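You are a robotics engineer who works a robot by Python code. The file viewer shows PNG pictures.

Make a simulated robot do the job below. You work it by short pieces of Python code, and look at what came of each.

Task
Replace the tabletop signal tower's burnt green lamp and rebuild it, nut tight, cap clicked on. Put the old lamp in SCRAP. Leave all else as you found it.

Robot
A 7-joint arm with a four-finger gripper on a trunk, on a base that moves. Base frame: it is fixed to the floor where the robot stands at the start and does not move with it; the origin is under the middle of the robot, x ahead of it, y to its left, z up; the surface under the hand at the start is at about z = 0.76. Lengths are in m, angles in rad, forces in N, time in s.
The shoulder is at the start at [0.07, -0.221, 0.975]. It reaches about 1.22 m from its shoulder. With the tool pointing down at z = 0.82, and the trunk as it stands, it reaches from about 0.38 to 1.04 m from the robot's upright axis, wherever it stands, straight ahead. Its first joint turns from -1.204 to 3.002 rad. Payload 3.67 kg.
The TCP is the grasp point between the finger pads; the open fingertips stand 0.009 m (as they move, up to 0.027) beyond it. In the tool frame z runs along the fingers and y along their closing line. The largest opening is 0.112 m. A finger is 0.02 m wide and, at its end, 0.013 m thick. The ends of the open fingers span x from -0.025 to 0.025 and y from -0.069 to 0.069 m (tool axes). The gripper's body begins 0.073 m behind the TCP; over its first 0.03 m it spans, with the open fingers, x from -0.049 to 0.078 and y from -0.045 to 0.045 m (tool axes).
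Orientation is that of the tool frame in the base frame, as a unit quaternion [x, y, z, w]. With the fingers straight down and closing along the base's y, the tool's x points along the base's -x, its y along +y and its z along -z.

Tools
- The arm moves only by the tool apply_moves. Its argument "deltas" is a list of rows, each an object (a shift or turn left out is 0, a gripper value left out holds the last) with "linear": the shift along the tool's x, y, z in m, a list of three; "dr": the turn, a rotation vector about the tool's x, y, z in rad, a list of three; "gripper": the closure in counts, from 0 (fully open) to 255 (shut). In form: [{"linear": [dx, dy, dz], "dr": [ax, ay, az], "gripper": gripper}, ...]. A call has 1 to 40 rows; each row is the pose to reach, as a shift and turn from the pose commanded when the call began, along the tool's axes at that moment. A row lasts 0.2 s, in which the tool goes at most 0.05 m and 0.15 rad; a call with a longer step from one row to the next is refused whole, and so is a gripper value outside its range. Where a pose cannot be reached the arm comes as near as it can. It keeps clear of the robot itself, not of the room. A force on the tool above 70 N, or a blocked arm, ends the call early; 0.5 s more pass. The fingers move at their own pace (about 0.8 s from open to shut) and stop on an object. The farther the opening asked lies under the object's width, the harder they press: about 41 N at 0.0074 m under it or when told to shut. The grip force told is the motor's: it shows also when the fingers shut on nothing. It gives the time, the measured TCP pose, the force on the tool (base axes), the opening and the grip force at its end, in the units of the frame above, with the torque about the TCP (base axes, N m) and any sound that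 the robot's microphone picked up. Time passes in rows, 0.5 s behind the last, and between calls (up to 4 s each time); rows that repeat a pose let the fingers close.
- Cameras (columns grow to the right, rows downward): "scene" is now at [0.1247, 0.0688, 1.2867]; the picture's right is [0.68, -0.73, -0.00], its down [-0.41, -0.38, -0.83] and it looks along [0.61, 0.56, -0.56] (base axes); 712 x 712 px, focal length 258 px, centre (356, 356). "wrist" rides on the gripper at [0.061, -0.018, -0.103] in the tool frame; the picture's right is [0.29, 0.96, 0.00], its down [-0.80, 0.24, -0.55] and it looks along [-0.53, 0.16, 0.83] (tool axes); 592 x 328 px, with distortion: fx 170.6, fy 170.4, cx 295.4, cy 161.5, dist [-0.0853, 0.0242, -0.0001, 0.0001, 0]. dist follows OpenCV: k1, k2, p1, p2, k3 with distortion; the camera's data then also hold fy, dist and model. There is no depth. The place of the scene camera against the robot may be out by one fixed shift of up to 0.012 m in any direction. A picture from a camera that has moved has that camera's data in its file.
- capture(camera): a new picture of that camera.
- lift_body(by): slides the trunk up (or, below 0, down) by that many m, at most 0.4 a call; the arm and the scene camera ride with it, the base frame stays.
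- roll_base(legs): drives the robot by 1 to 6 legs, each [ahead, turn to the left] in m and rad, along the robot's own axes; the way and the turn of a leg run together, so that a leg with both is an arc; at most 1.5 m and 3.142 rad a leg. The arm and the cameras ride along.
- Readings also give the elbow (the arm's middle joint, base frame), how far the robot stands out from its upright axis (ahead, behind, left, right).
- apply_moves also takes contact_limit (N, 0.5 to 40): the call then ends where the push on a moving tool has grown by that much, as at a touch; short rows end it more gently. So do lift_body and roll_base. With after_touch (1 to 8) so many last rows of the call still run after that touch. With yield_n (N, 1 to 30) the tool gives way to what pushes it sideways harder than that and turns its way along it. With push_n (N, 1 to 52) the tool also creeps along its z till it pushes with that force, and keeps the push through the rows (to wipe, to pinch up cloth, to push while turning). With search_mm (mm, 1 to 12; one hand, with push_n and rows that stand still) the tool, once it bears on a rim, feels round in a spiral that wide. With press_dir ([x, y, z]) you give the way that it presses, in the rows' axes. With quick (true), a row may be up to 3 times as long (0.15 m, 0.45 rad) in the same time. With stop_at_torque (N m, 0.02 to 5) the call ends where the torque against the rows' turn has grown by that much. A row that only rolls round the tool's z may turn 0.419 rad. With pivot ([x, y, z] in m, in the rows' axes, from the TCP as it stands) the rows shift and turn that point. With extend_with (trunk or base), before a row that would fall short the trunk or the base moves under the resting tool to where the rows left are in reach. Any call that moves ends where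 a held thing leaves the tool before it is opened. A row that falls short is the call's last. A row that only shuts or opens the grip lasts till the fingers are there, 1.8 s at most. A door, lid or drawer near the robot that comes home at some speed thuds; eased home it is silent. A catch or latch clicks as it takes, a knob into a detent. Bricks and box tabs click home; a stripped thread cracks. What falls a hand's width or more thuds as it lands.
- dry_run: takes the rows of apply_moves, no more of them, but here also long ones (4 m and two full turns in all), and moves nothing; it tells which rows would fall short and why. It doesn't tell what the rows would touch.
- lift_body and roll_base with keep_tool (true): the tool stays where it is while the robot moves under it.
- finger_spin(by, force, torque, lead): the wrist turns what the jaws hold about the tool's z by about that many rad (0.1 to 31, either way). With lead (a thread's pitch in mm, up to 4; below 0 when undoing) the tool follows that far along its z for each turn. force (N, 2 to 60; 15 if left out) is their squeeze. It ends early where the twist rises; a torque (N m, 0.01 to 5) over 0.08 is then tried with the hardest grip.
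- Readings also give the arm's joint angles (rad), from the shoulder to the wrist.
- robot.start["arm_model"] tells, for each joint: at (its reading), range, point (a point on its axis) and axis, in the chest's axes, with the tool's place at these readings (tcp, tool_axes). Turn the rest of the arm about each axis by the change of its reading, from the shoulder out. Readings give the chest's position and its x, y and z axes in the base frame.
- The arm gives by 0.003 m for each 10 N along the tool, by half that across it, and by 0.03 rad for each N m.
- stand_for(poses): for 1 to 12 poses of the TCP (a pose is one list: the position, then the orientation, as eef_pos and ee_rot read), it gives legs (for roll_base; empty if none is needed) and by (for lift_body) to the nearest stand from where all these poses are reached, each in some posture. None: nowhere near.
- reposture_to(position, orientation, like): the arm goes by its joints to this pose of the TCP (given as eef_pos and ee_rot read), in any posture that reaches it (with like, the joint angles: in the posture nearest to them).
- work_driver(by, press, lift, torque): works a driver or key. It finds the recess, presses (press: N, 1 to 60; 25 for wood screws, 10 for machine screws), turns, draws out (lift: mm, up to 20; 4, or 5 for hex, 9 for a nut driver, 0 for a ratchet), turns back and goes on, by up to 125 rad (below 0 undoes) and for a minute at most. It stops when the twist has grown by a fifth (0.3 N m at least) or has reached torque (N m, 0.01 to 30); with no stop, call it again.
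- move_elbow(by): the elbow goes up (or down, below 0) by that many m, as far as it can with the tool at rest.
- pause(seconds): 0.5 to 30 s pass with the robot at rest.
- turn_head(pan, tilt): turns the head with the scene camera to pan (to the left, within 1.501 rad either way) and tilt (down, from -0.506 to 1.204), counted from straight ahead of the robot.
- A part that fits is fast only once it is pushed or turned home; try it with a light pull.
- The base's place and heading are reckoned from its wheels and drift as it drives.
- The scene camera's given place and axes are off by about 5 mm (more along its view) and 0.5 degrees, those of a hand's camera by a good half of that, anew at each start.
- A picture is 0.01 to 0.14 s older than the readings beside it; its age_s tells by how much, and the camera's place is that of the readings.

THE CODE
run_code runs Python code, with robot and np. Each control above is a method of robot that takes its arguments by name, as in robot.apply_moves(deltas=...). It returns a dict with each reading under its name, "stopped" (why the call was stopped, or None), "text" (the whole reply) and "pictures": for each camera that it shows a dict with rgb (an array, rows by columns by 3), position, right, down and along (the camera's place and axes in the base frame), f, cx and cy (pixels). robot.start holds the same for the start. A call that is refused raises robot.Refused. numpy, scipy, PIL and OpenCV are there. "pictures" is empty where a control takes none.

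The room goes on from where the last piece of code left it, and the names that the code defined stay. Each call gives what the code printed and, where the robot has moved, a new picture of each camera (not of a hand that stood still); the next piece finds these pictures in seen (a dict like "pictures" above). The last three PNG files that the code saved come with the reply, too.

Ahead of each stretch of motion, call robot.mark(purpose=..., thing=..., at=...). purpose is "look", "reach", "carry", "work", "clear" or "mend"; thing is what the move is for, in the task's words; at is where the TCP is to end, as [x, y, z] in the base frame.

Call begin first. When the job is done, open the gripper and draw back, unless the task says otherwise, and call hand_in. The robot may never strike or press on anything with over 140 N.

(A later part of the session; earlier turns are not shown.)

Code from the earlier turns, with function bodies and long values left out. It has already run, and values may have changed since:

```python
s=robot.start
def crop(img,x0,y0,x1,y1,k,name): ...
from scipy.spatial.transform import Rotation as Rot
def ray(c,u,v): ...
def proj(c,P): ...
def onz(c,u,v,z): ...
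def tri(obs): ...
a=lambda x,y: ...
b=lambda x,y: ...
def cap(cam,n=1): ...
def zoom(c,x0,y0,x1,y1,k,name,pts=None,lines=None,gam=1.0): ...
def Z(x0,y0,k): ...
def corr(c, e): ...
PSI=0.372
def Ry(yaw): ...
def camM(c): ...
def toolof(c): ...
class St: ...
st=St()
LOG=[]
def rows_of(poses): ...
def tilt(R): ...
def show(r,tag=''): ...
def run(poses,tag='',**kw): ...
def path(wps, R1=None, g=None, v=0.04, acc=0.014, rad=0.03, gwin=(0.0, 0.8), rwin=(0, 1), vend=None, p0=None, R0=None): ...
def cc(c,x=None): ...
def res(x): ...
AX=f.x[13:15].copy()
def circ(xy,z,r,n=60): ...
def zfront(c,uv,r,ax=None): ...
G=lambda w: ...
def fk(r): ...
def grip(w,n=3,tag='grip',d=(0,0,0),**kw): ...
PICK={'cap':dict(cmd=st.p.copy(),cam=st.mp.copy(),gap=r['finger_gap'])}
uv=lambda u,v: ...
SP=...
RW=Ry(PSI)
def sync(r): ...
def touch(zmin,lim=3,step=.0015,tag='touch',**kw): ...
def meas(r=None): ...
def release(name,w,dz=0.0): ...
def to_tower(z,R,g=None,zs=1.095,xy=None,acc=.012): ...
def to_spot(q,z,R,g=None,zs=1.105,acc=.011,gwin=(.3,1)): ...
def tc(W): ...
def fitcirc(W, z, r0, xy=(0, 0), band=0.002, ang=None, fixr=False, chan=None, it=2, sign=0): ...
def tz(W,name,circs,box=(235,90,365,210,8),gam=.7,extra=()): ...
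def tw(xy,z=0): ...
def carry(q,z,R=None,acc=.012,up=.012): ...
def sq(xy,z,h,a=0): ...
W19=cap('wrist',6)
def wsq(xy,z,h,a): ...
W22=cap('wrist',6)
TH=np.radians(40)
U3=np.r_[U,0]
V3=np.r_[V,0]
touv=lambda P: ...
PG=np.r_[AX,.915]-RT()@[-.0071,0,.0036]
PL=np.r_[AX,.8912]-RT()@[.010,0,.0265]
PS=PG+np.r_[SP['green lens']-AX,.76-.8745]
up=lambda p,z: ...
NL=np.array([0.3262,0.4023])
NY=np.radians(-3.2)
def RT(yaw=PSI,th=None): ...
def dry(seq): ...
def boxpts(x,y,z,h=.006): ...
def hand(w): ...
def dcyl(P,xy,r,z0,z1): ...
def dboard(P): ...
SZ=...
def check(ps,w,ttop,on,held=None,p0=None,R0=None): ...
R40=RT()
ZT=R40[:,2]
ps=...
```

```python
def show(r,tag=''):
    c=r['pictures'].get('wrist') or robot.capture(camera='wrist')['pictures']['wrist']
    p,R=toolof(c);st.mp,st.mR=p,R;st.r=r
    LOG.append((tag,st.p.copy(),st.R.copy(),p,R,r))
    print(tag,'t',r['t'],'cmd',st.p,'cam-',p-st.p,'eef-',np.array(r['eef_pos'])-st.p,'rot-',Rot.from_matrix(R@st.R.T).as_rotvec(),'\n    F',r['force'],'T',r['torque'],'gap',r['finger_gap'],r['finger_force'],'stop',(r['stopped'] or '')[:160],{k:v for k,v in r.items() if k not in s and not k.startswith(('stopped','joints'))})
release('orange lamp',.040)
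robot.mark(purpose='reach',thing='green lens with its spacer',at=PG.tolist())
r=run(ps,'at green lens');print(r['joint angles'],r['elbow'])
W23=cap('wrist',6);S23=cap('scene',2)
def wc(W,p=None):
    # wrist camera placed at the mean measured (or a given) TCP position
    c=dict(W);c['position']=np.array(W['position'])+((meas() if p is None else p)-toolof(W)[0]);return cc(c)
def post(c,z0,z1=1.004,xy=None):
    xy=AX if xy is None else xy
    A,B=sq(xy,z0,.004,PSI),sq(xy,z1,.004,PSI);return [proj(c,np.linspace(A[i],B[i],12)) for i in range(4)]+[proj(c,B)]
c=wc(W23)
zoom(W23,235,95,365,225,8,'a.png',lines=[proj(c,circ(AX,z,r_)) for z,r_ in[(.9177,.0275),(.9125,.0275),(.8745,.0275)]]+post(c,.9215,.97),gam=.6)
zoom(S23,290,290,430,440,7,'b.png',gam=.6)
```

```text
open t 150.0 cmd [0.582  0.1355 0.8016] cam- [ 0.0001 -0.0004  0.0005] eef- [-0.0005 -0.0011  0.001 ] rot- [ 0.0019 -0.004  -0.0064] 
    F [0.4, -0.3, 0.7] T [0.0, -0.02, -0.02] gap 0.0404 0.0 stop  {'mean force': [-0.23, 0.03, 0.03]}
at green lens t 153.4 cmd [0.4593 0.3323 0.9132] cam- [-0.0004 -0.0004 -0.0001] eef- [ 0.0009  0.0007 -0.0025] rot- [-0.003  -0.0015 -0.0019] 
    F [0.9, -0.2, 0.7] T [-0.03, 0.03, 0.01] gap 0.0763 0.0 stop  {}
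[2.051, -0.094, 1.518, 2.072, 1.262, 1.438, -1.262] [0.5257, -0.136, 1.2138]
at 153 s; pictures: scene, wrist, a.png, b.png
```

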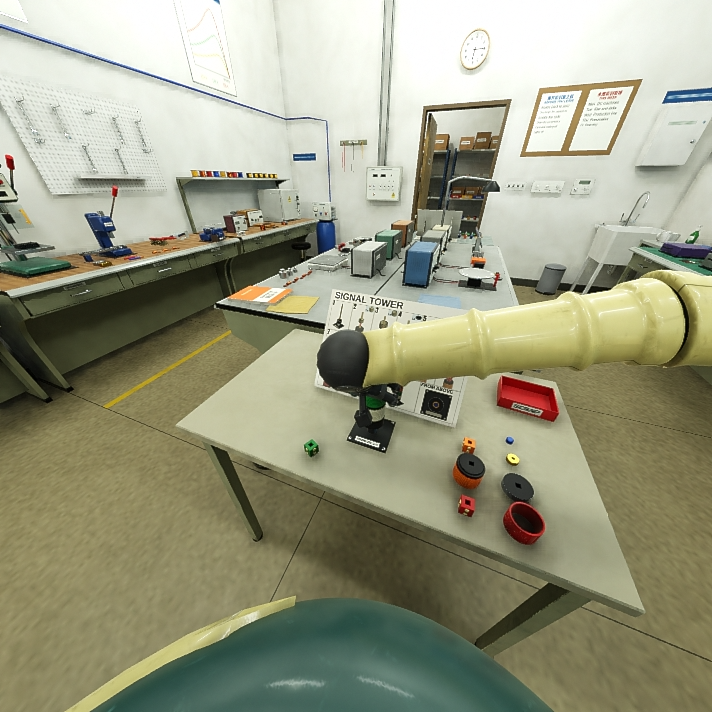

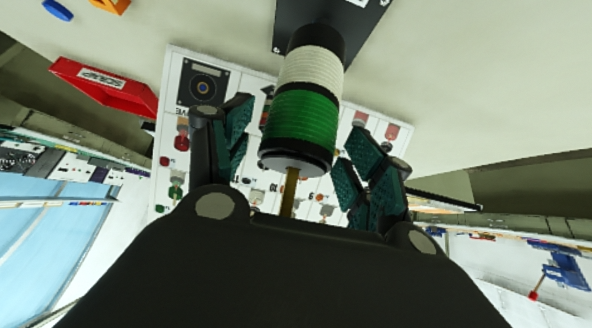

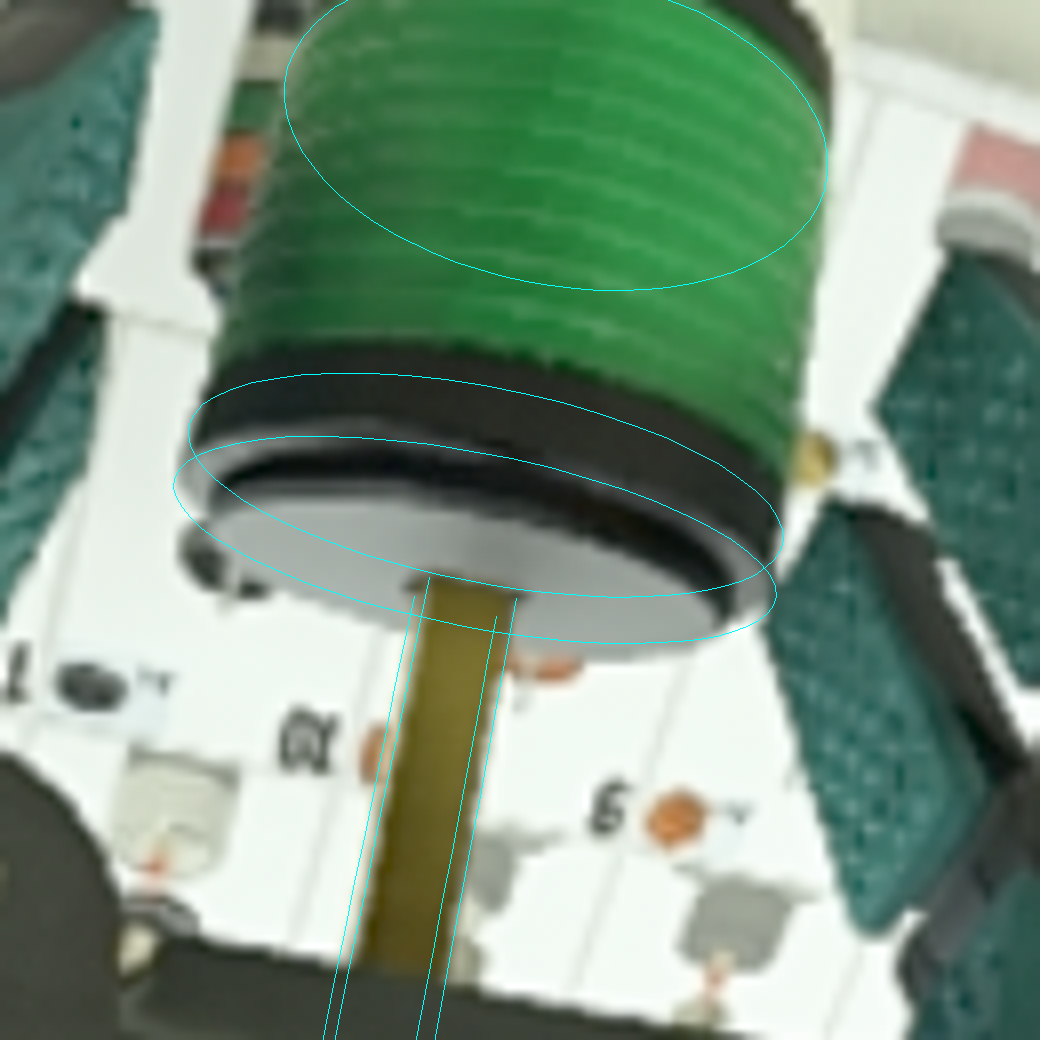

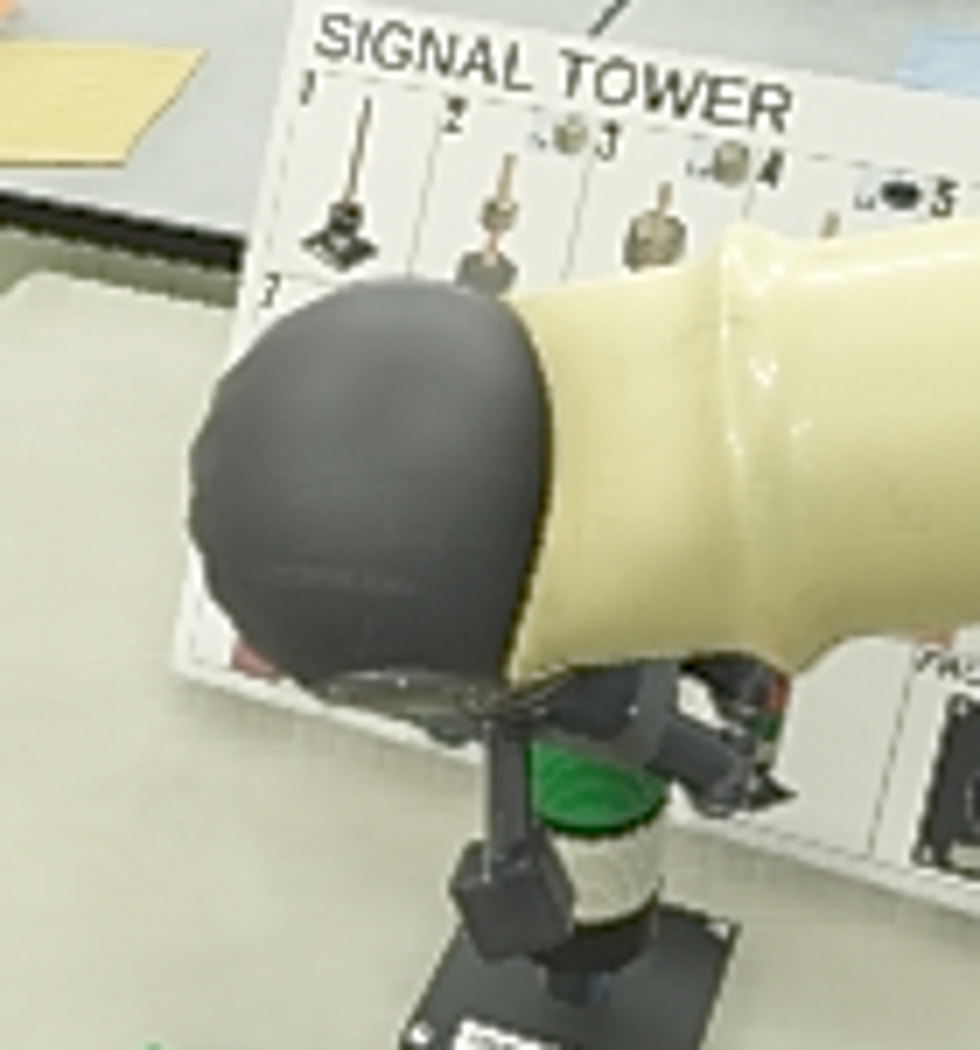

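```python
r=grip(.0475,3,d=(0,0,-.0005))
PICK['green lens']=dict(cmd=st.p.copy(),m=meas(),gap=r['finger_gap'],W=cap('wrist',6))
assert .050<r['finger_gap']<.058 and np.linalg.norm(r['force'])<10
robot.mark(purpose='carry',thing='green lens with its spacer',at=PS.tolist())
r=run(path([np.r_[st.p[:2]+[0,.0005],1.090]],acc=.008,v=.03),'pair up')
W24=cap('wrist',6);S24=cap('scene',2)
zoom(PICK['green lens']['W'],235,70,365,200,7,'a.png',gam=.6)
zoom(W24,235,50,365,200,7,'b.png',gam=.6)
zoom(S24,335,290,420,430,8,'c.png',gam=.6)
```

```text
grip t 154.6 cmd [0.4593 0.3323 0.9127] cam- [-0.0005 -0.0005  0.0005] eef- [ 0.0008  0.0005 -0.0019] rot- [-0.0019 -0.0015 -0.0018] 
    F [-0.2, 0.3, -0.2] T [0.01, 0.03, 0.01] gap 0.0559 40.5 stop  {'mean force': [-0.27, 0.24, 0.32]}
pair up t 157.0 cmd [0.4593 0.3328 1.09  ] cam- [-0.001  -0.0005 -0.0006] eef- [-0.0003 -0.0005 -0.0011] rot- [-0.0027 -0.0032 -0.002 ] 
    F [0.1, -1.4, -1.1] T [-0.01, 0.01, -0.01] gap 0.0559 40.2 stop  {}
at 157 s; pictures: scene, wrist, a.png, b.png, c.png
```

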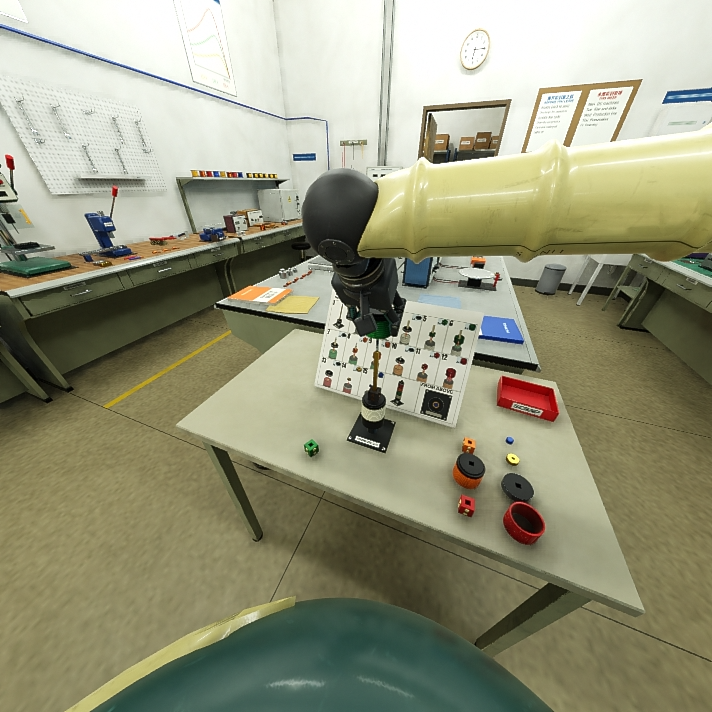

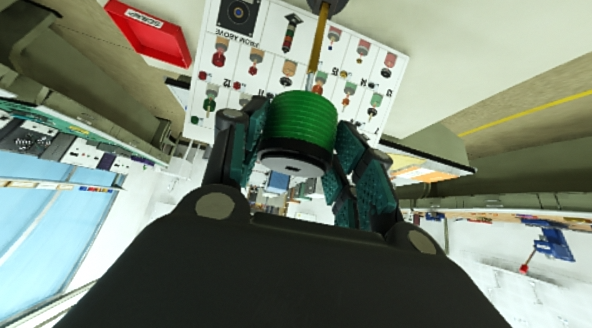

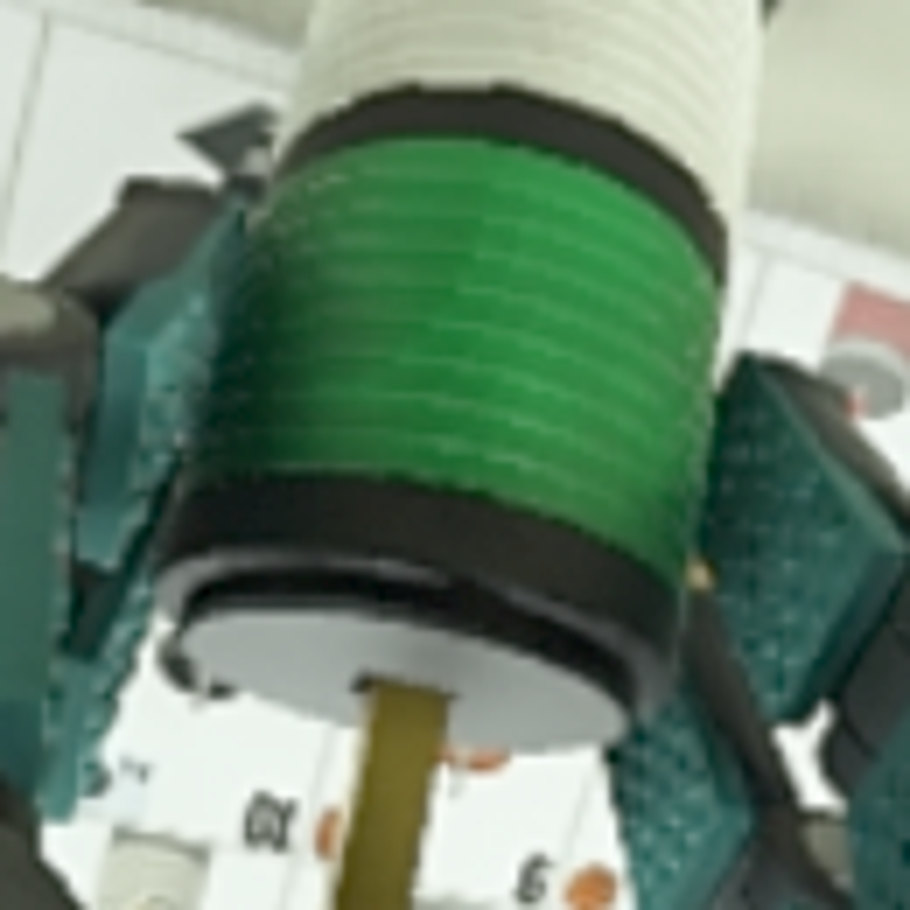

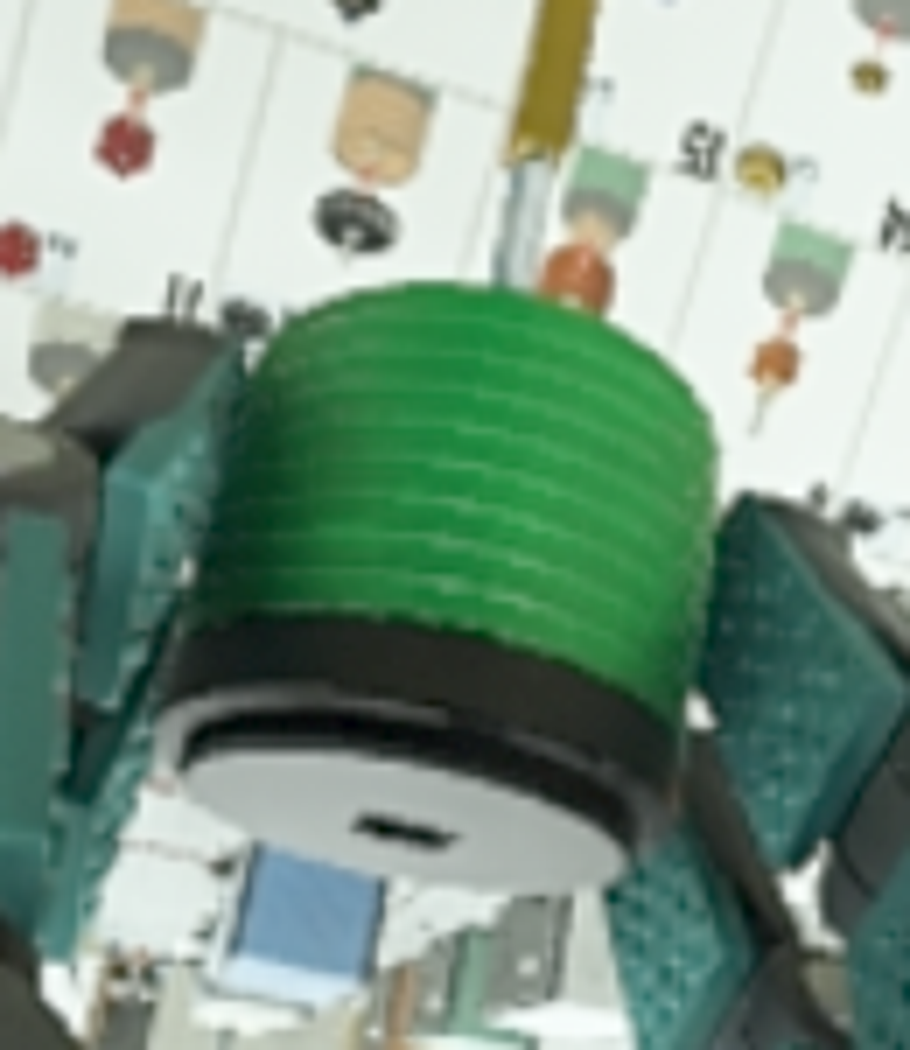

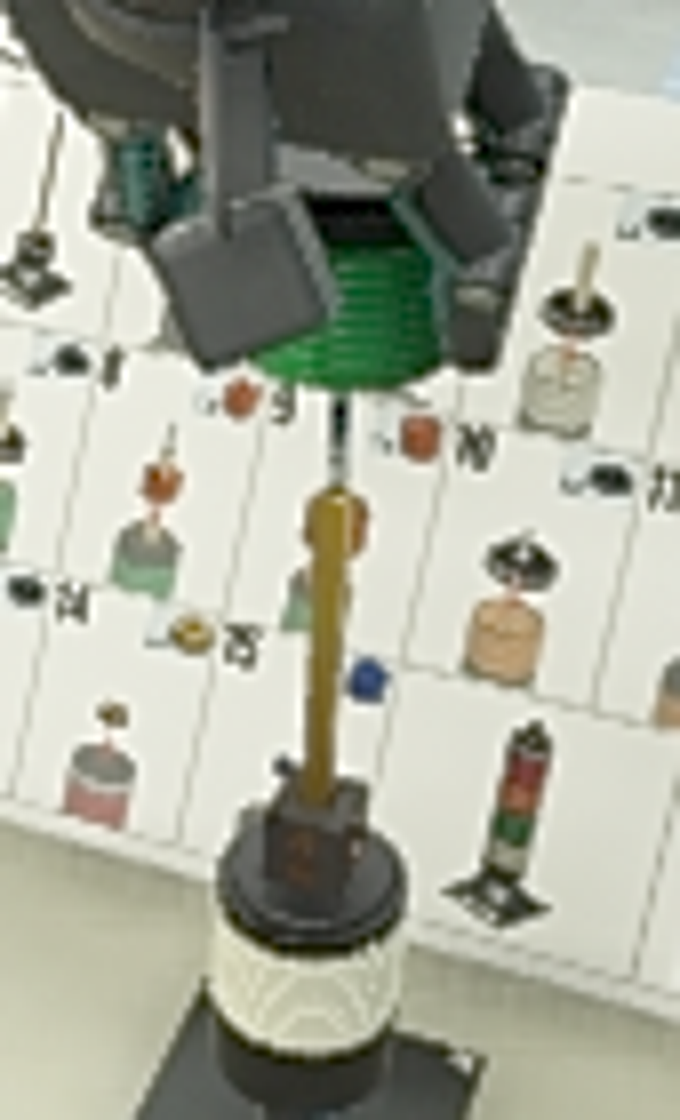

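```python
ON=['cap','nut','cover','red lens','red lamp','orange lens','orange lamp']
ps=path([up(PS,1.092),up(PS,.806)],rad=.06,v=.045,acc=.011)
check(ps,.072,.904,ON);t_=dry(ps);print(t_);assert 'every' in t_
r=run(ps,'pair over spot');assert not r['stopped']
r=touch(.792);print(r['joint angles'],r['elbow'],r['chest position'])
S25=cap('scene',2);W25=cap('wrist',6)
zoom(W25,235,50,365,200,7,'b.png',gam=.6)
zoom(S25,350,360,400,425,14,'a.png',gam=.5,lines=[proj(cc(S25),sq(AX,z,.012,PSI)) for z in (.8787,.9037)])
```

```text
13 rows {'rod': (0.0191, 3), 'tower': (0.038, 8), 'board': (0.0547, 12), 'table': (0.0096, 12), 'cap': (0.152, 12), 'nut': (0.1376, 12), 'cover': (0.1166, 12), 'red lens': (0.1302, 12), 'red lamp': (0.0532, 12), 'orange lens': (0.0177, 12), 'orange lamp': (0.0361, 12)}
every row is in reach
pair over spot t 160.0 cmd [0.5234 0.2232 0.806 ] cam- [ 0.0014  0.0002 -0.0004] eef- [-0.0006 -0.0012 -0.0004] rot- [-0.003  -0.0053 -0.0003] 
    F [-0.4, 0.4, -0.5] T [0.0, 0.01, 0.01] gap 0.0559 39.9 stop  {}
touch t 162.1 cmd [0.5234 0.2232 0.792 ] cam- [ 0.0001 -0.0004  0.0054] eef- [ 0.0002 -0.001   0.0066] rot- [-0.0015 -0.0017 -0.0018] 
    F [-0.3, -1.1, 0.4] T [0.03, 0.01, 0.01] gap 0.0559 40.2 stop stopped in row 8: the force on the tool changed by as much as was asked; the commanded pose now lies on the row's line, as far along as the tool got {}
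   synced [0.5234 0.2232 0.7979]
[1.859, 0.12, 1.342, 2.231, 0.983, 1.4, -1.276] [0.5725, -0.2482, 1.1157] [0.0012, -0.0011, 0.9765]
at 162 s; pictures: scene, wrist, b.png, a.png
```

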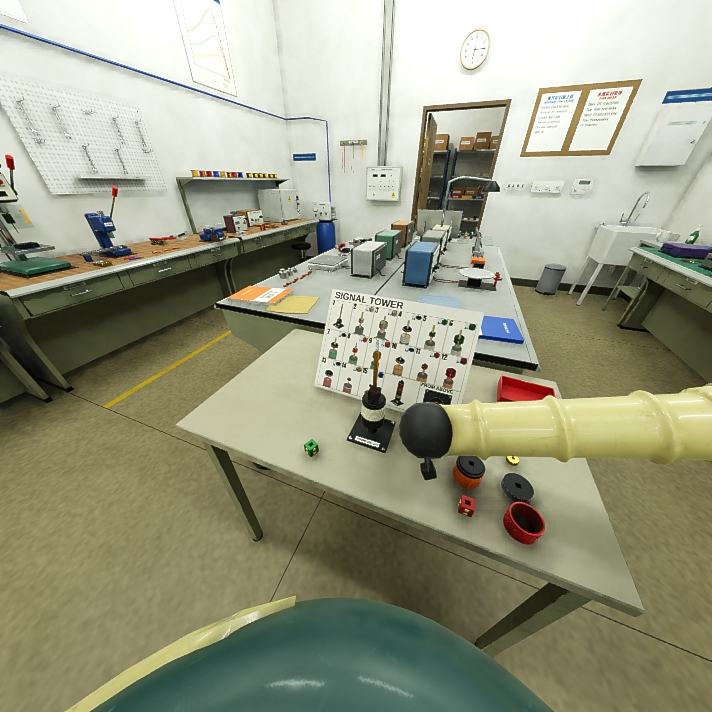

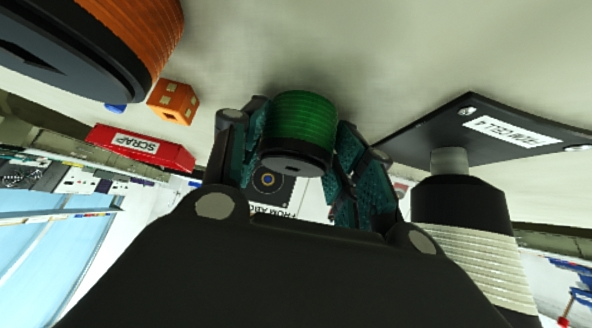

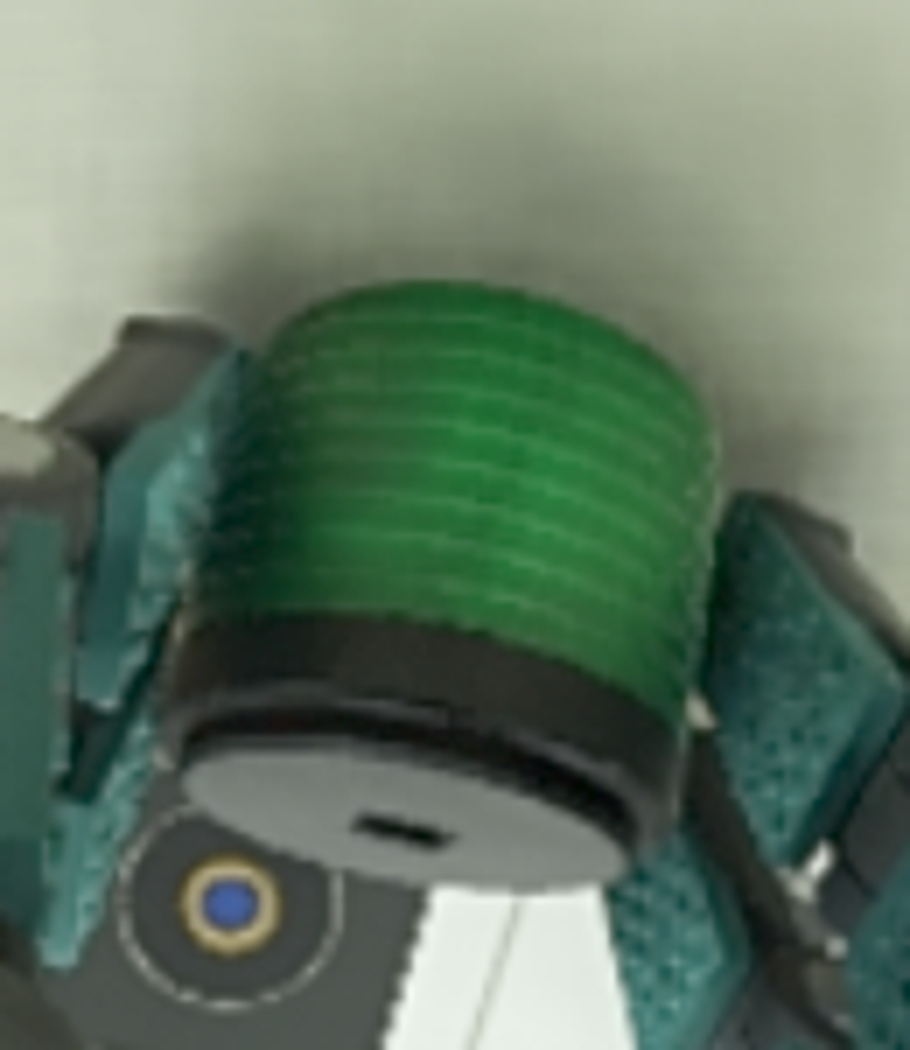

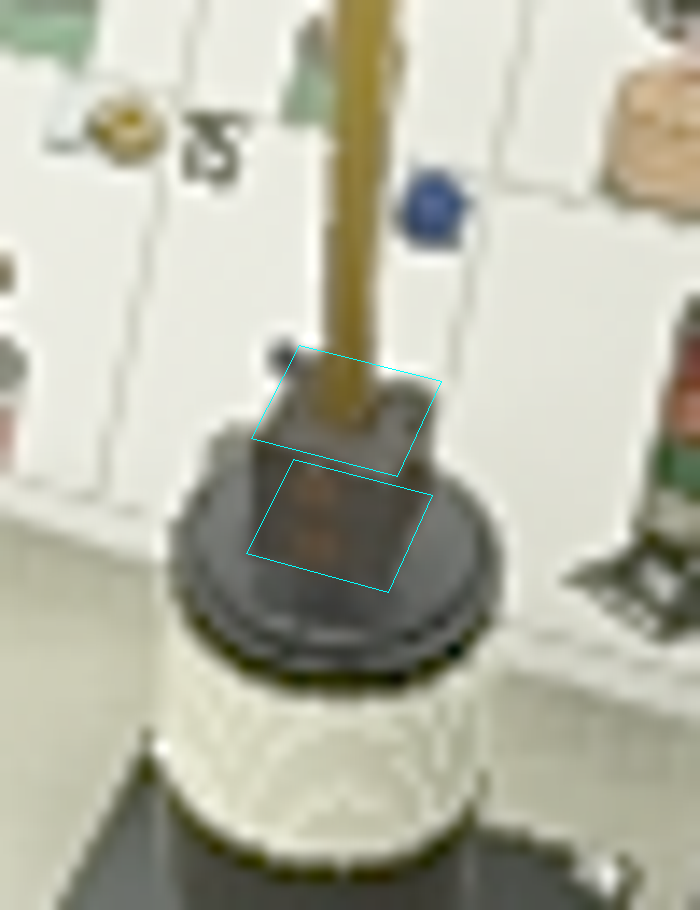

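```python
release('green lens with its spacer',.072)
ps=path([st.p+[0,0,.13]-.05*U3,PL-.075*ZT-.04*V3,PL-.075*ZT,PL],g=G(.044),gwin=(.3,1),rad=[.05,.03,.02],v=.042,acc=.011)
check(ps[:4],.072,.8785,ON+['green lens']);check(ps[4:],.05,.8785,ON+['green lens'],p0=ps[3][0]);t_=dry(ps);print(t_);assert 'every' in t_
```

```text
open t 162.8 cmd [0.5234 0.2232 0.7979] cam- [ 0.0003 -0.0006 -0.0007] eef- [ 0.0004 -0.0011  0.0005] rot- [-0.0014 -0.0015 -0.0019] 
    F [0.6, 1.4, -0.4] T [-0.04, 0.01, 0.01] gap 0.072 0.0 stop  {'mean force': [0.3, 0.07, -0.05]}
4 rows {'rod': (0.0613, 0), 'tower': (0.038, 0), 'board': (0.0518, 0), 'table': (0.0027, 0), 'cap': (0.1509, 0), 'nut': (0.137, 0), 'cover': (0.1156, 0), 'red lens': (0.1295, 0), 'red lamp': (0.0497, 0), 'orange lens': (0.0168, 0), 'orange lamp': (0.036, 0), 'green lens': (0.007, 0)}
8 rows {'rod': (0.0133, 7), 'tower': (0.0031, 7), 'board': (0.1236, 0), 'table': (0.0907, 0), 'cap': (0.2057, 0), 'nut': (0.178, 0), 'cover': (0.1529, 0), 'red lens': (0.1579, 0), 'red lamp': (0.1137, 0), 'orange lens': (0.0576, 0), 'orange lamp': (0.0964, 0), 'green lens': (0.0475, 0)}
every row is in reach
at 163 s; pictures: scene, wrist
```

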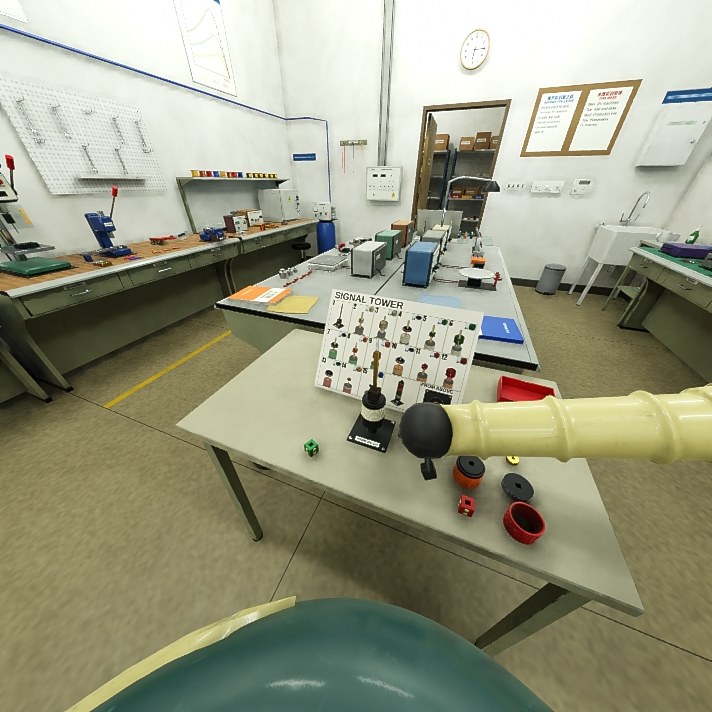

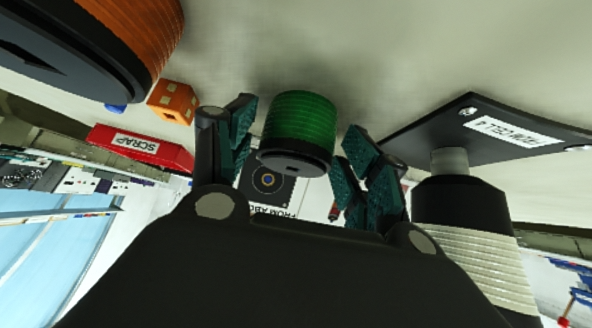

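```python
robot.mark(purpose='reach',thing='burnt green lamp',at=PL.tolist())
r=run(ps,'at old lamp')
W26=cap('wrist',6);c=wc(W26)
def cube(c,xy,z0,yaw=PSI,h=.025):
    A,B=sq(xy,z0,.012,yaw),sq(xy,z0+h,.012,yaw)
    return [proj(c,A),proj(c,B),proj(c,sq(xy,z0+h,.005,yaw))]+[proj(c,np.array([A[i],B[i]])) for i in range(4)]
zoom(W26,245,80,355,200,8,'a.png',lines=cube(c,AX,.8785)+post(c,.9035,.96),gam=.5)
zoom(W26,245,80,355,200,8,'b.png',gam=.5)
```

```text
at old lamp t 165.7 cmd [0.4578 0.3317 0.9179] cam- [-0.0006 -0.0016  0.0001] eef- [-0.0004 -0.0013 -0.0001] rot- [-0.0014 -0.0026 -0.0013] 
    F [-0.1, -0.2, -0.9] T [-0.01, 0.01, -0.01] gap 0.0438 0.1 stop  {}
at 166 s; pictures: scene, wrist, a.png, b.png
```

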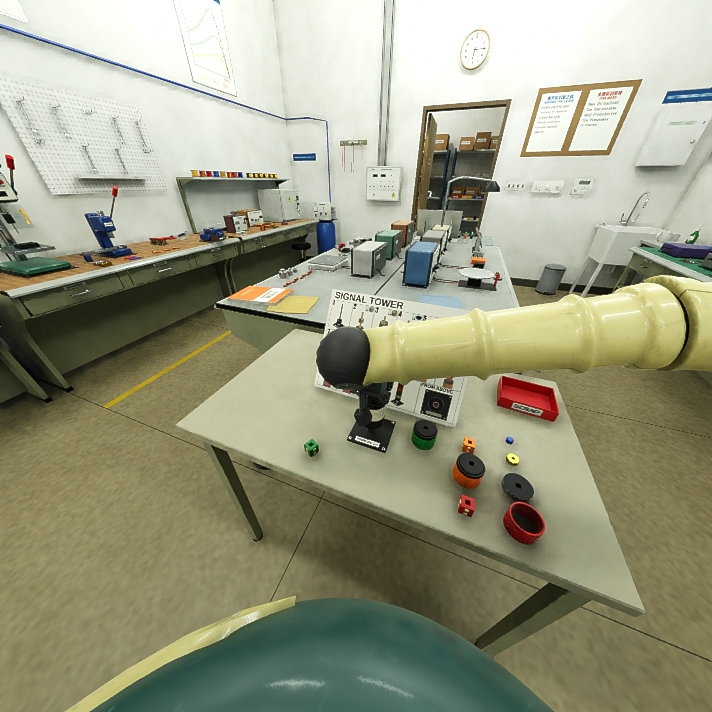

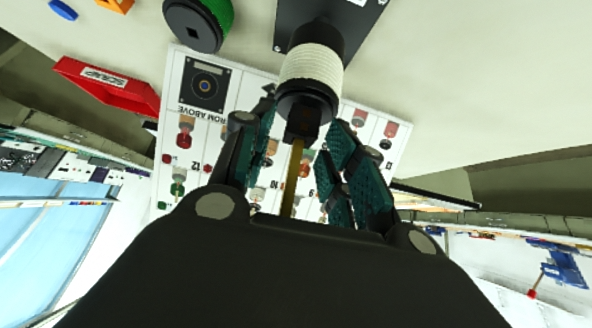

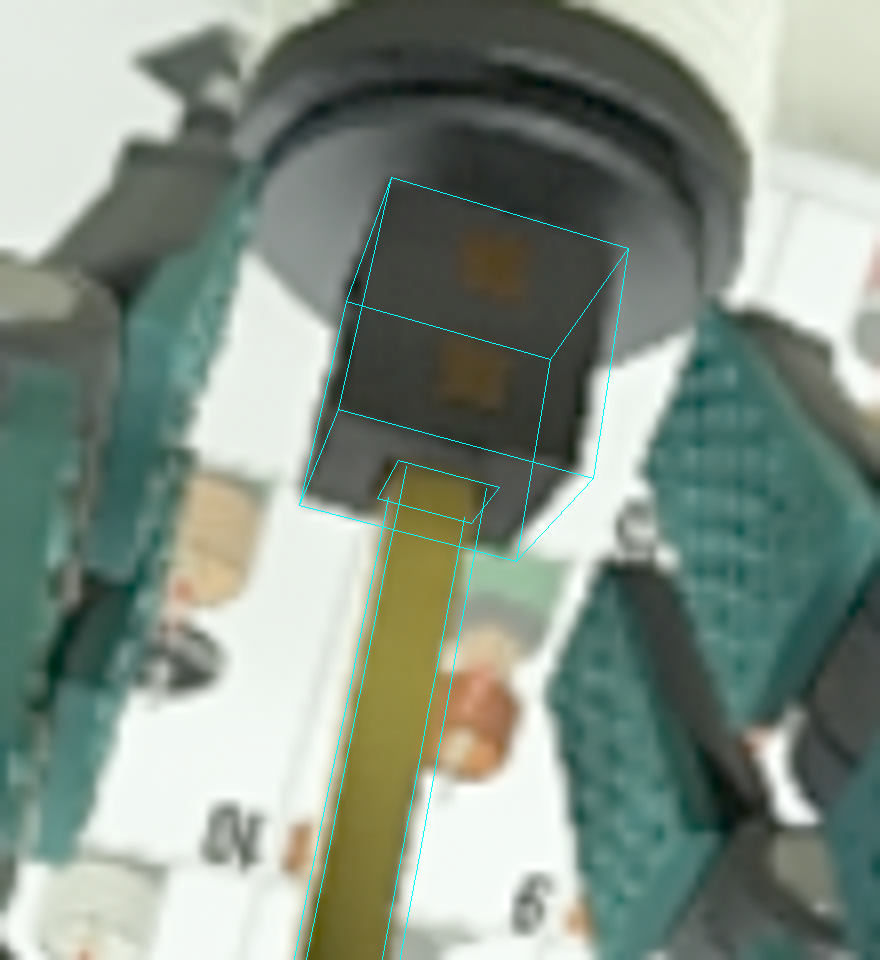

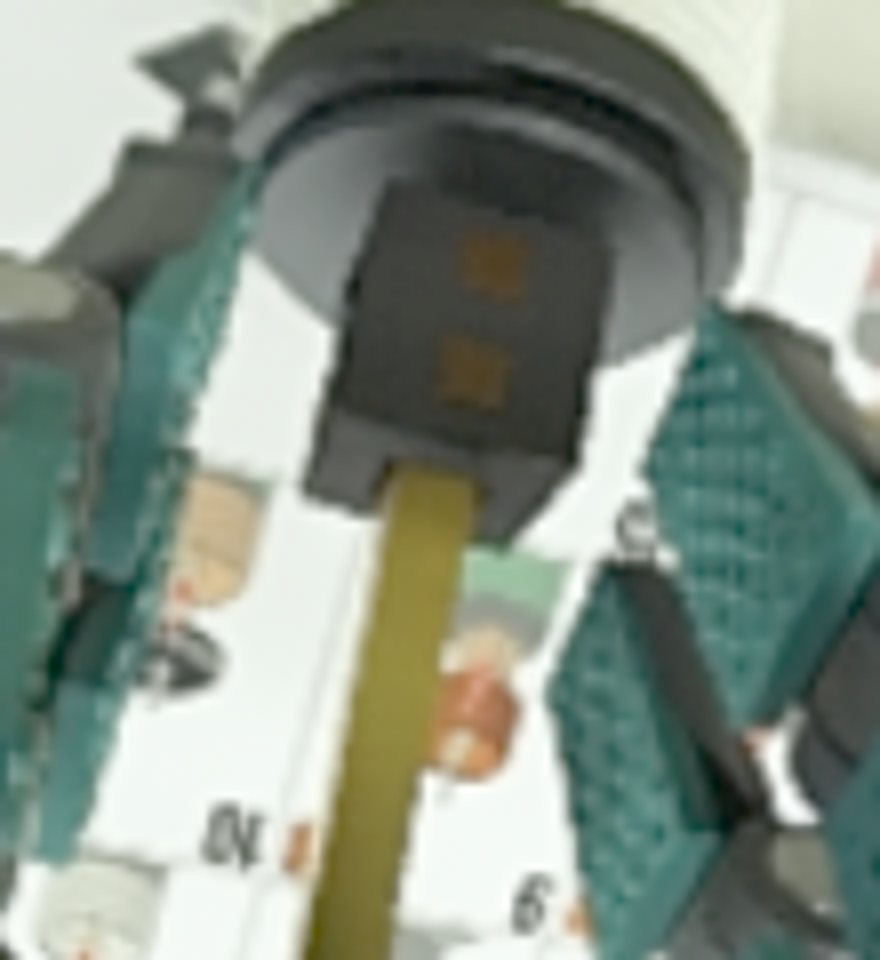

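```python
r=grip(.0180,3,d=.0006*V3)
PICK['old']=dict(cmd=st.p.copy(),m=meas(),gap=r['finger_gap'],W=cap('wrist',6))
assert .020<r['finger_gap']<.028 and np.linalg.norm(r['force'])<10
PB=np.r_[uv(.265,-.376),.809]
robot.mark(purpose='carry',thing='burnt green lamp to SCRAP',at=[*PB[:2],.803])
ps=path([up(st.p,1.112),np.r_[uv(.06,-.22),1.10],up(PB,.93),PB],rad=[.022,.1,.06],v=.045,acc=.008)
check(ps,.04,.8785,ON+['green lens']);t_=dry(ps);print(t_);assert 'every' in t_
r=run(ps,'over bin');assert not r['stopped']
W27=cap('wrist',4);S27=cap('scene',2)
zoom(S27,470,340,580,450,8,'a.png',gam=.7)
```

```text
grip t 166.8 cmd [0.4576 0.3323 0.9179] cam- [-0.0001 -0.0017 -0.0001] eef- [-0.     -0.0015 -0.0004] rot- [-0.001  -0.0018 -0.0007] 
    F [-0.5, 0.3, 1.5] T [-0.01, 0.0, 0.01] gap 0.0238 24.6 stop  {'mean force': [-0.43, 0.53, 0.23]}
25 rows {'rod': (0.0132, 0), 'tower': (0.004, 0), 'board': (0.0651, 15), 'table': (0.0126, 24), 'cap': (0.0715, 24), 'nut': (0.1063, 24), 'cover': (0.1428, 24), 'red lens': (0.201, 24), 'red lamp': (0.2218, 0), 'orange lens': (0.1823, 24), 'orange lamp': (0.1581, 24), 'green lens': (0.1008, 0)}
every row is in reach
over bin t 172.2 cmd [0.8501 0.0812 0.809 ] cam- [-0.0002 -0.0013  0.0016] eef- [ 0.0002 -0.0015  0.0014] rot- [ 0.0006 -0.0006 -0.0007] 
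    F [-0.7, 0.2, -0.6] T [-0.01, -0.01, -0.02] gap 0.0238 24.8 stop  {}
at 172 s; pictures: scene, wrist, a.png
```

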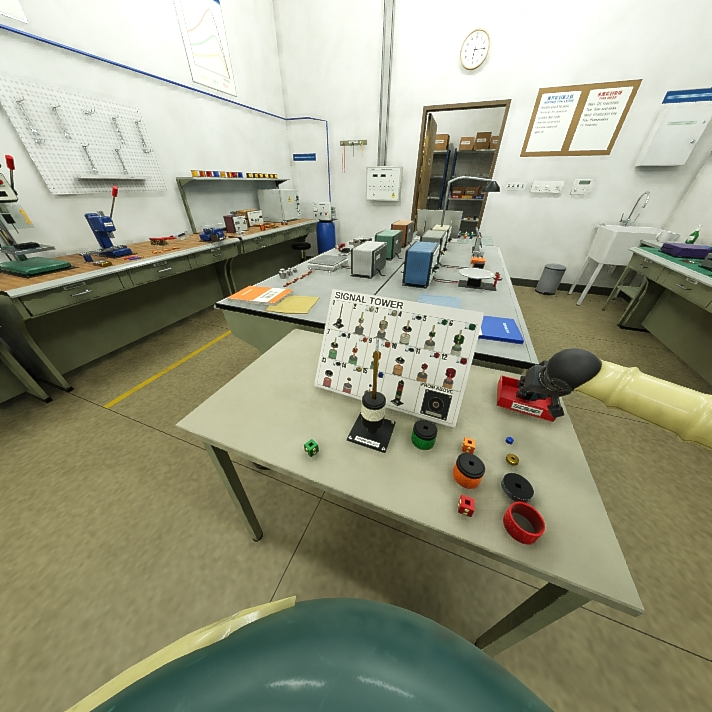

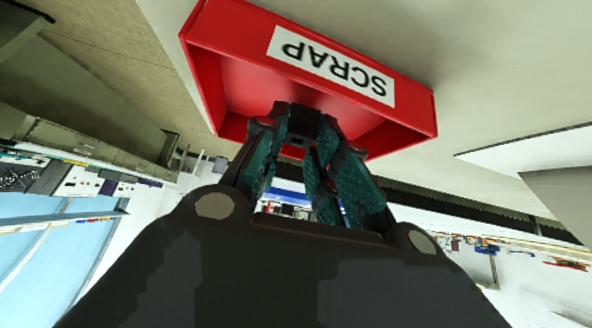

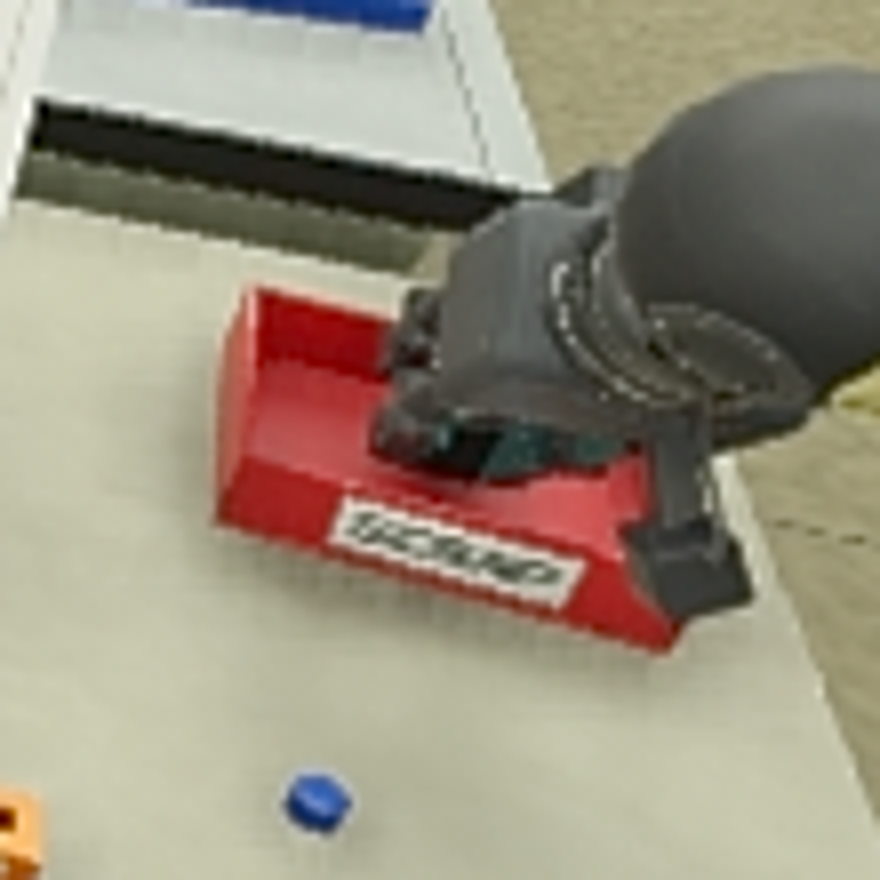

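```python
r=touch(.795)
release('burnt green lamp',.046)
st.p+=np.array([0,-.001,0])
RN=RT(NY+np.pi/2);PN=np.r_[NL,.7725]-RN@[.010,0,.0265]
ps=path([np.r_[uv(.23,-.376),.93],np.r_[uv(-.02,-.20),.94],np.r_[uv(-.105,-.03),.91],up(PN,.875),PN],RN,rwin=(.25,.85),rad=[.05,.08,.06,.035],v=.047,acc=.011)
check(ps,.046,.8785,ON+['green lens']);print(dry(ps))
PH=up(PL,1.0835)
ps2=path([up(PN,1.0),np.r_[uv(-.07,.05),1.11],up(PH,1.11),PH],R40,rwin=(.25,.85),rad=[.05,.04,.02],v=.04,acc=.011,p0=PN,R0=RN)
check(ps2,.024,.8785,ON+['green lens'],p0=PN,R0=RN);print(dry(ps[1::2]+[ps[-1]]+ps2))
```

```text
touch t 174.2 cmd [0.8501 0.0812 0.795 ] cam- [-0.0006 -0.0018  0.0096] eef- [-0.0012 -0.0032  0.0085] rot- [ 0.0005 -0.0018  0.0008] 
    F [-0.4, 0.1, 1.1] T [0.02, 0.05, 0.01] gap 0.0238 24.7 stop stopped in row 8: the force on the tool changed by as much as was asked; the commanded pose now lies on the row's line, as far along as the tool got {}
   synced [0.8501 0.0812 0.8037]
open t 175.0 cmd [0.8501 0.0812 0.8037] cam- [-0.0011 -0.0013  0.0005] eef- [-0.0017 -0.0027 -0.0005] rot- [ 0.0007 -0.0013  0.0008] 
    F [0.2, -0.3, -0.3] T [-0.02, 0.03, -0.01] gap 0.0464 0.1 stop  {'mean force': [0.49, -0.01, 0.4]}
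22 rows {'rod': (0.0447, 15), 'tower': (0.0309, 15), 'board': (0.0595, 7), 'table': (0.0029, 21), 'cap': (0.0691, 0), 'nut': (0.1038, 0), 'cover': (0.1378, 10), 'red lens': (0.1463, 11), 'red lamp': (0.1365, 12), 'orange lens': (0.0887, 12), 'orange lamp': (0.1143, 8), 'green lens': (0.0862, 13)}
every row is in reach
22 rows {'rod': (0.0163, 21), 'tower': (0.0689, 1), 'board': (0.1635, 0), 'table': (0.0034, 0), 'cap': (0.3552, 0), 'nut': (0.315, 0), 'cover': (0.2683, 0), 'red lens': (0.2461, 0), 'red lamp': (0.1676, 0), 'orange lens': (0.1729, 0), 'orange lamp': (0.2341, 0), 'green lens': (0.1444, 0)}
every row is in reach
at 175 s; pictures: scene, wrist
```

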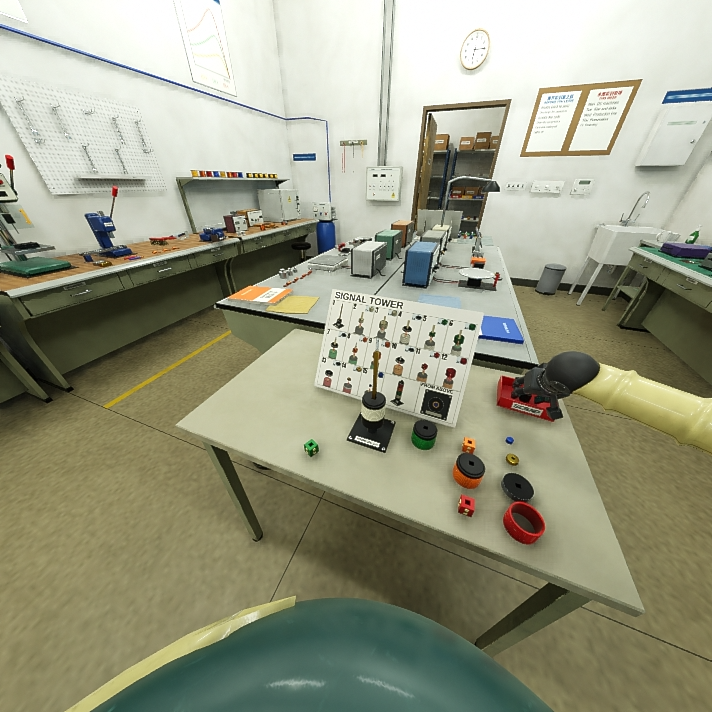

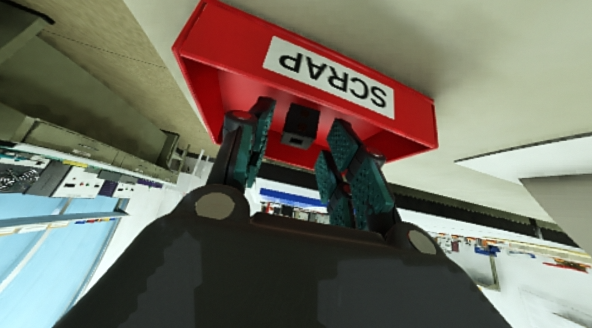

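```python
robot.mark(purpose='reach',thing='new green lamp',at=PN.tolist())
r=run(ps,'at new lamp');print(r['joint angles'],r['elbow'],r['chest position'])
W28=cap('wrist',8);S28=cap('scene',2);c=wc(W28)
zoom(W28,260,85,345,165,12,'a.png',lines=cube(c,NL,.76,NY),gam=.6)
zoom(S28,270,390,370,490,9,'b.png',gam=.6)
```

```text
at new lamp t 179.7 cmd [0.3257 0.3929 0.7992] cam- [-0.0009  0.0018 -0.0019] eef- [-0.0012  0.0012 -0.0012] rot- [ 0.0001  0.0021 -0.0026] 
    F [0.9, -0.6, -0.1] T [0.01, 0.05, 0.01] gap 0.0464 0.0 stop  {}
[1.669, -0.077, 1.499, 2.166, 1.063, 0.967, -2.21] [0.5843, -0.1469, 1.0244] [0.0015, -0.0006, 0.9758]
at 180 s; pictures: scene, wrist, a.png, b.png
```

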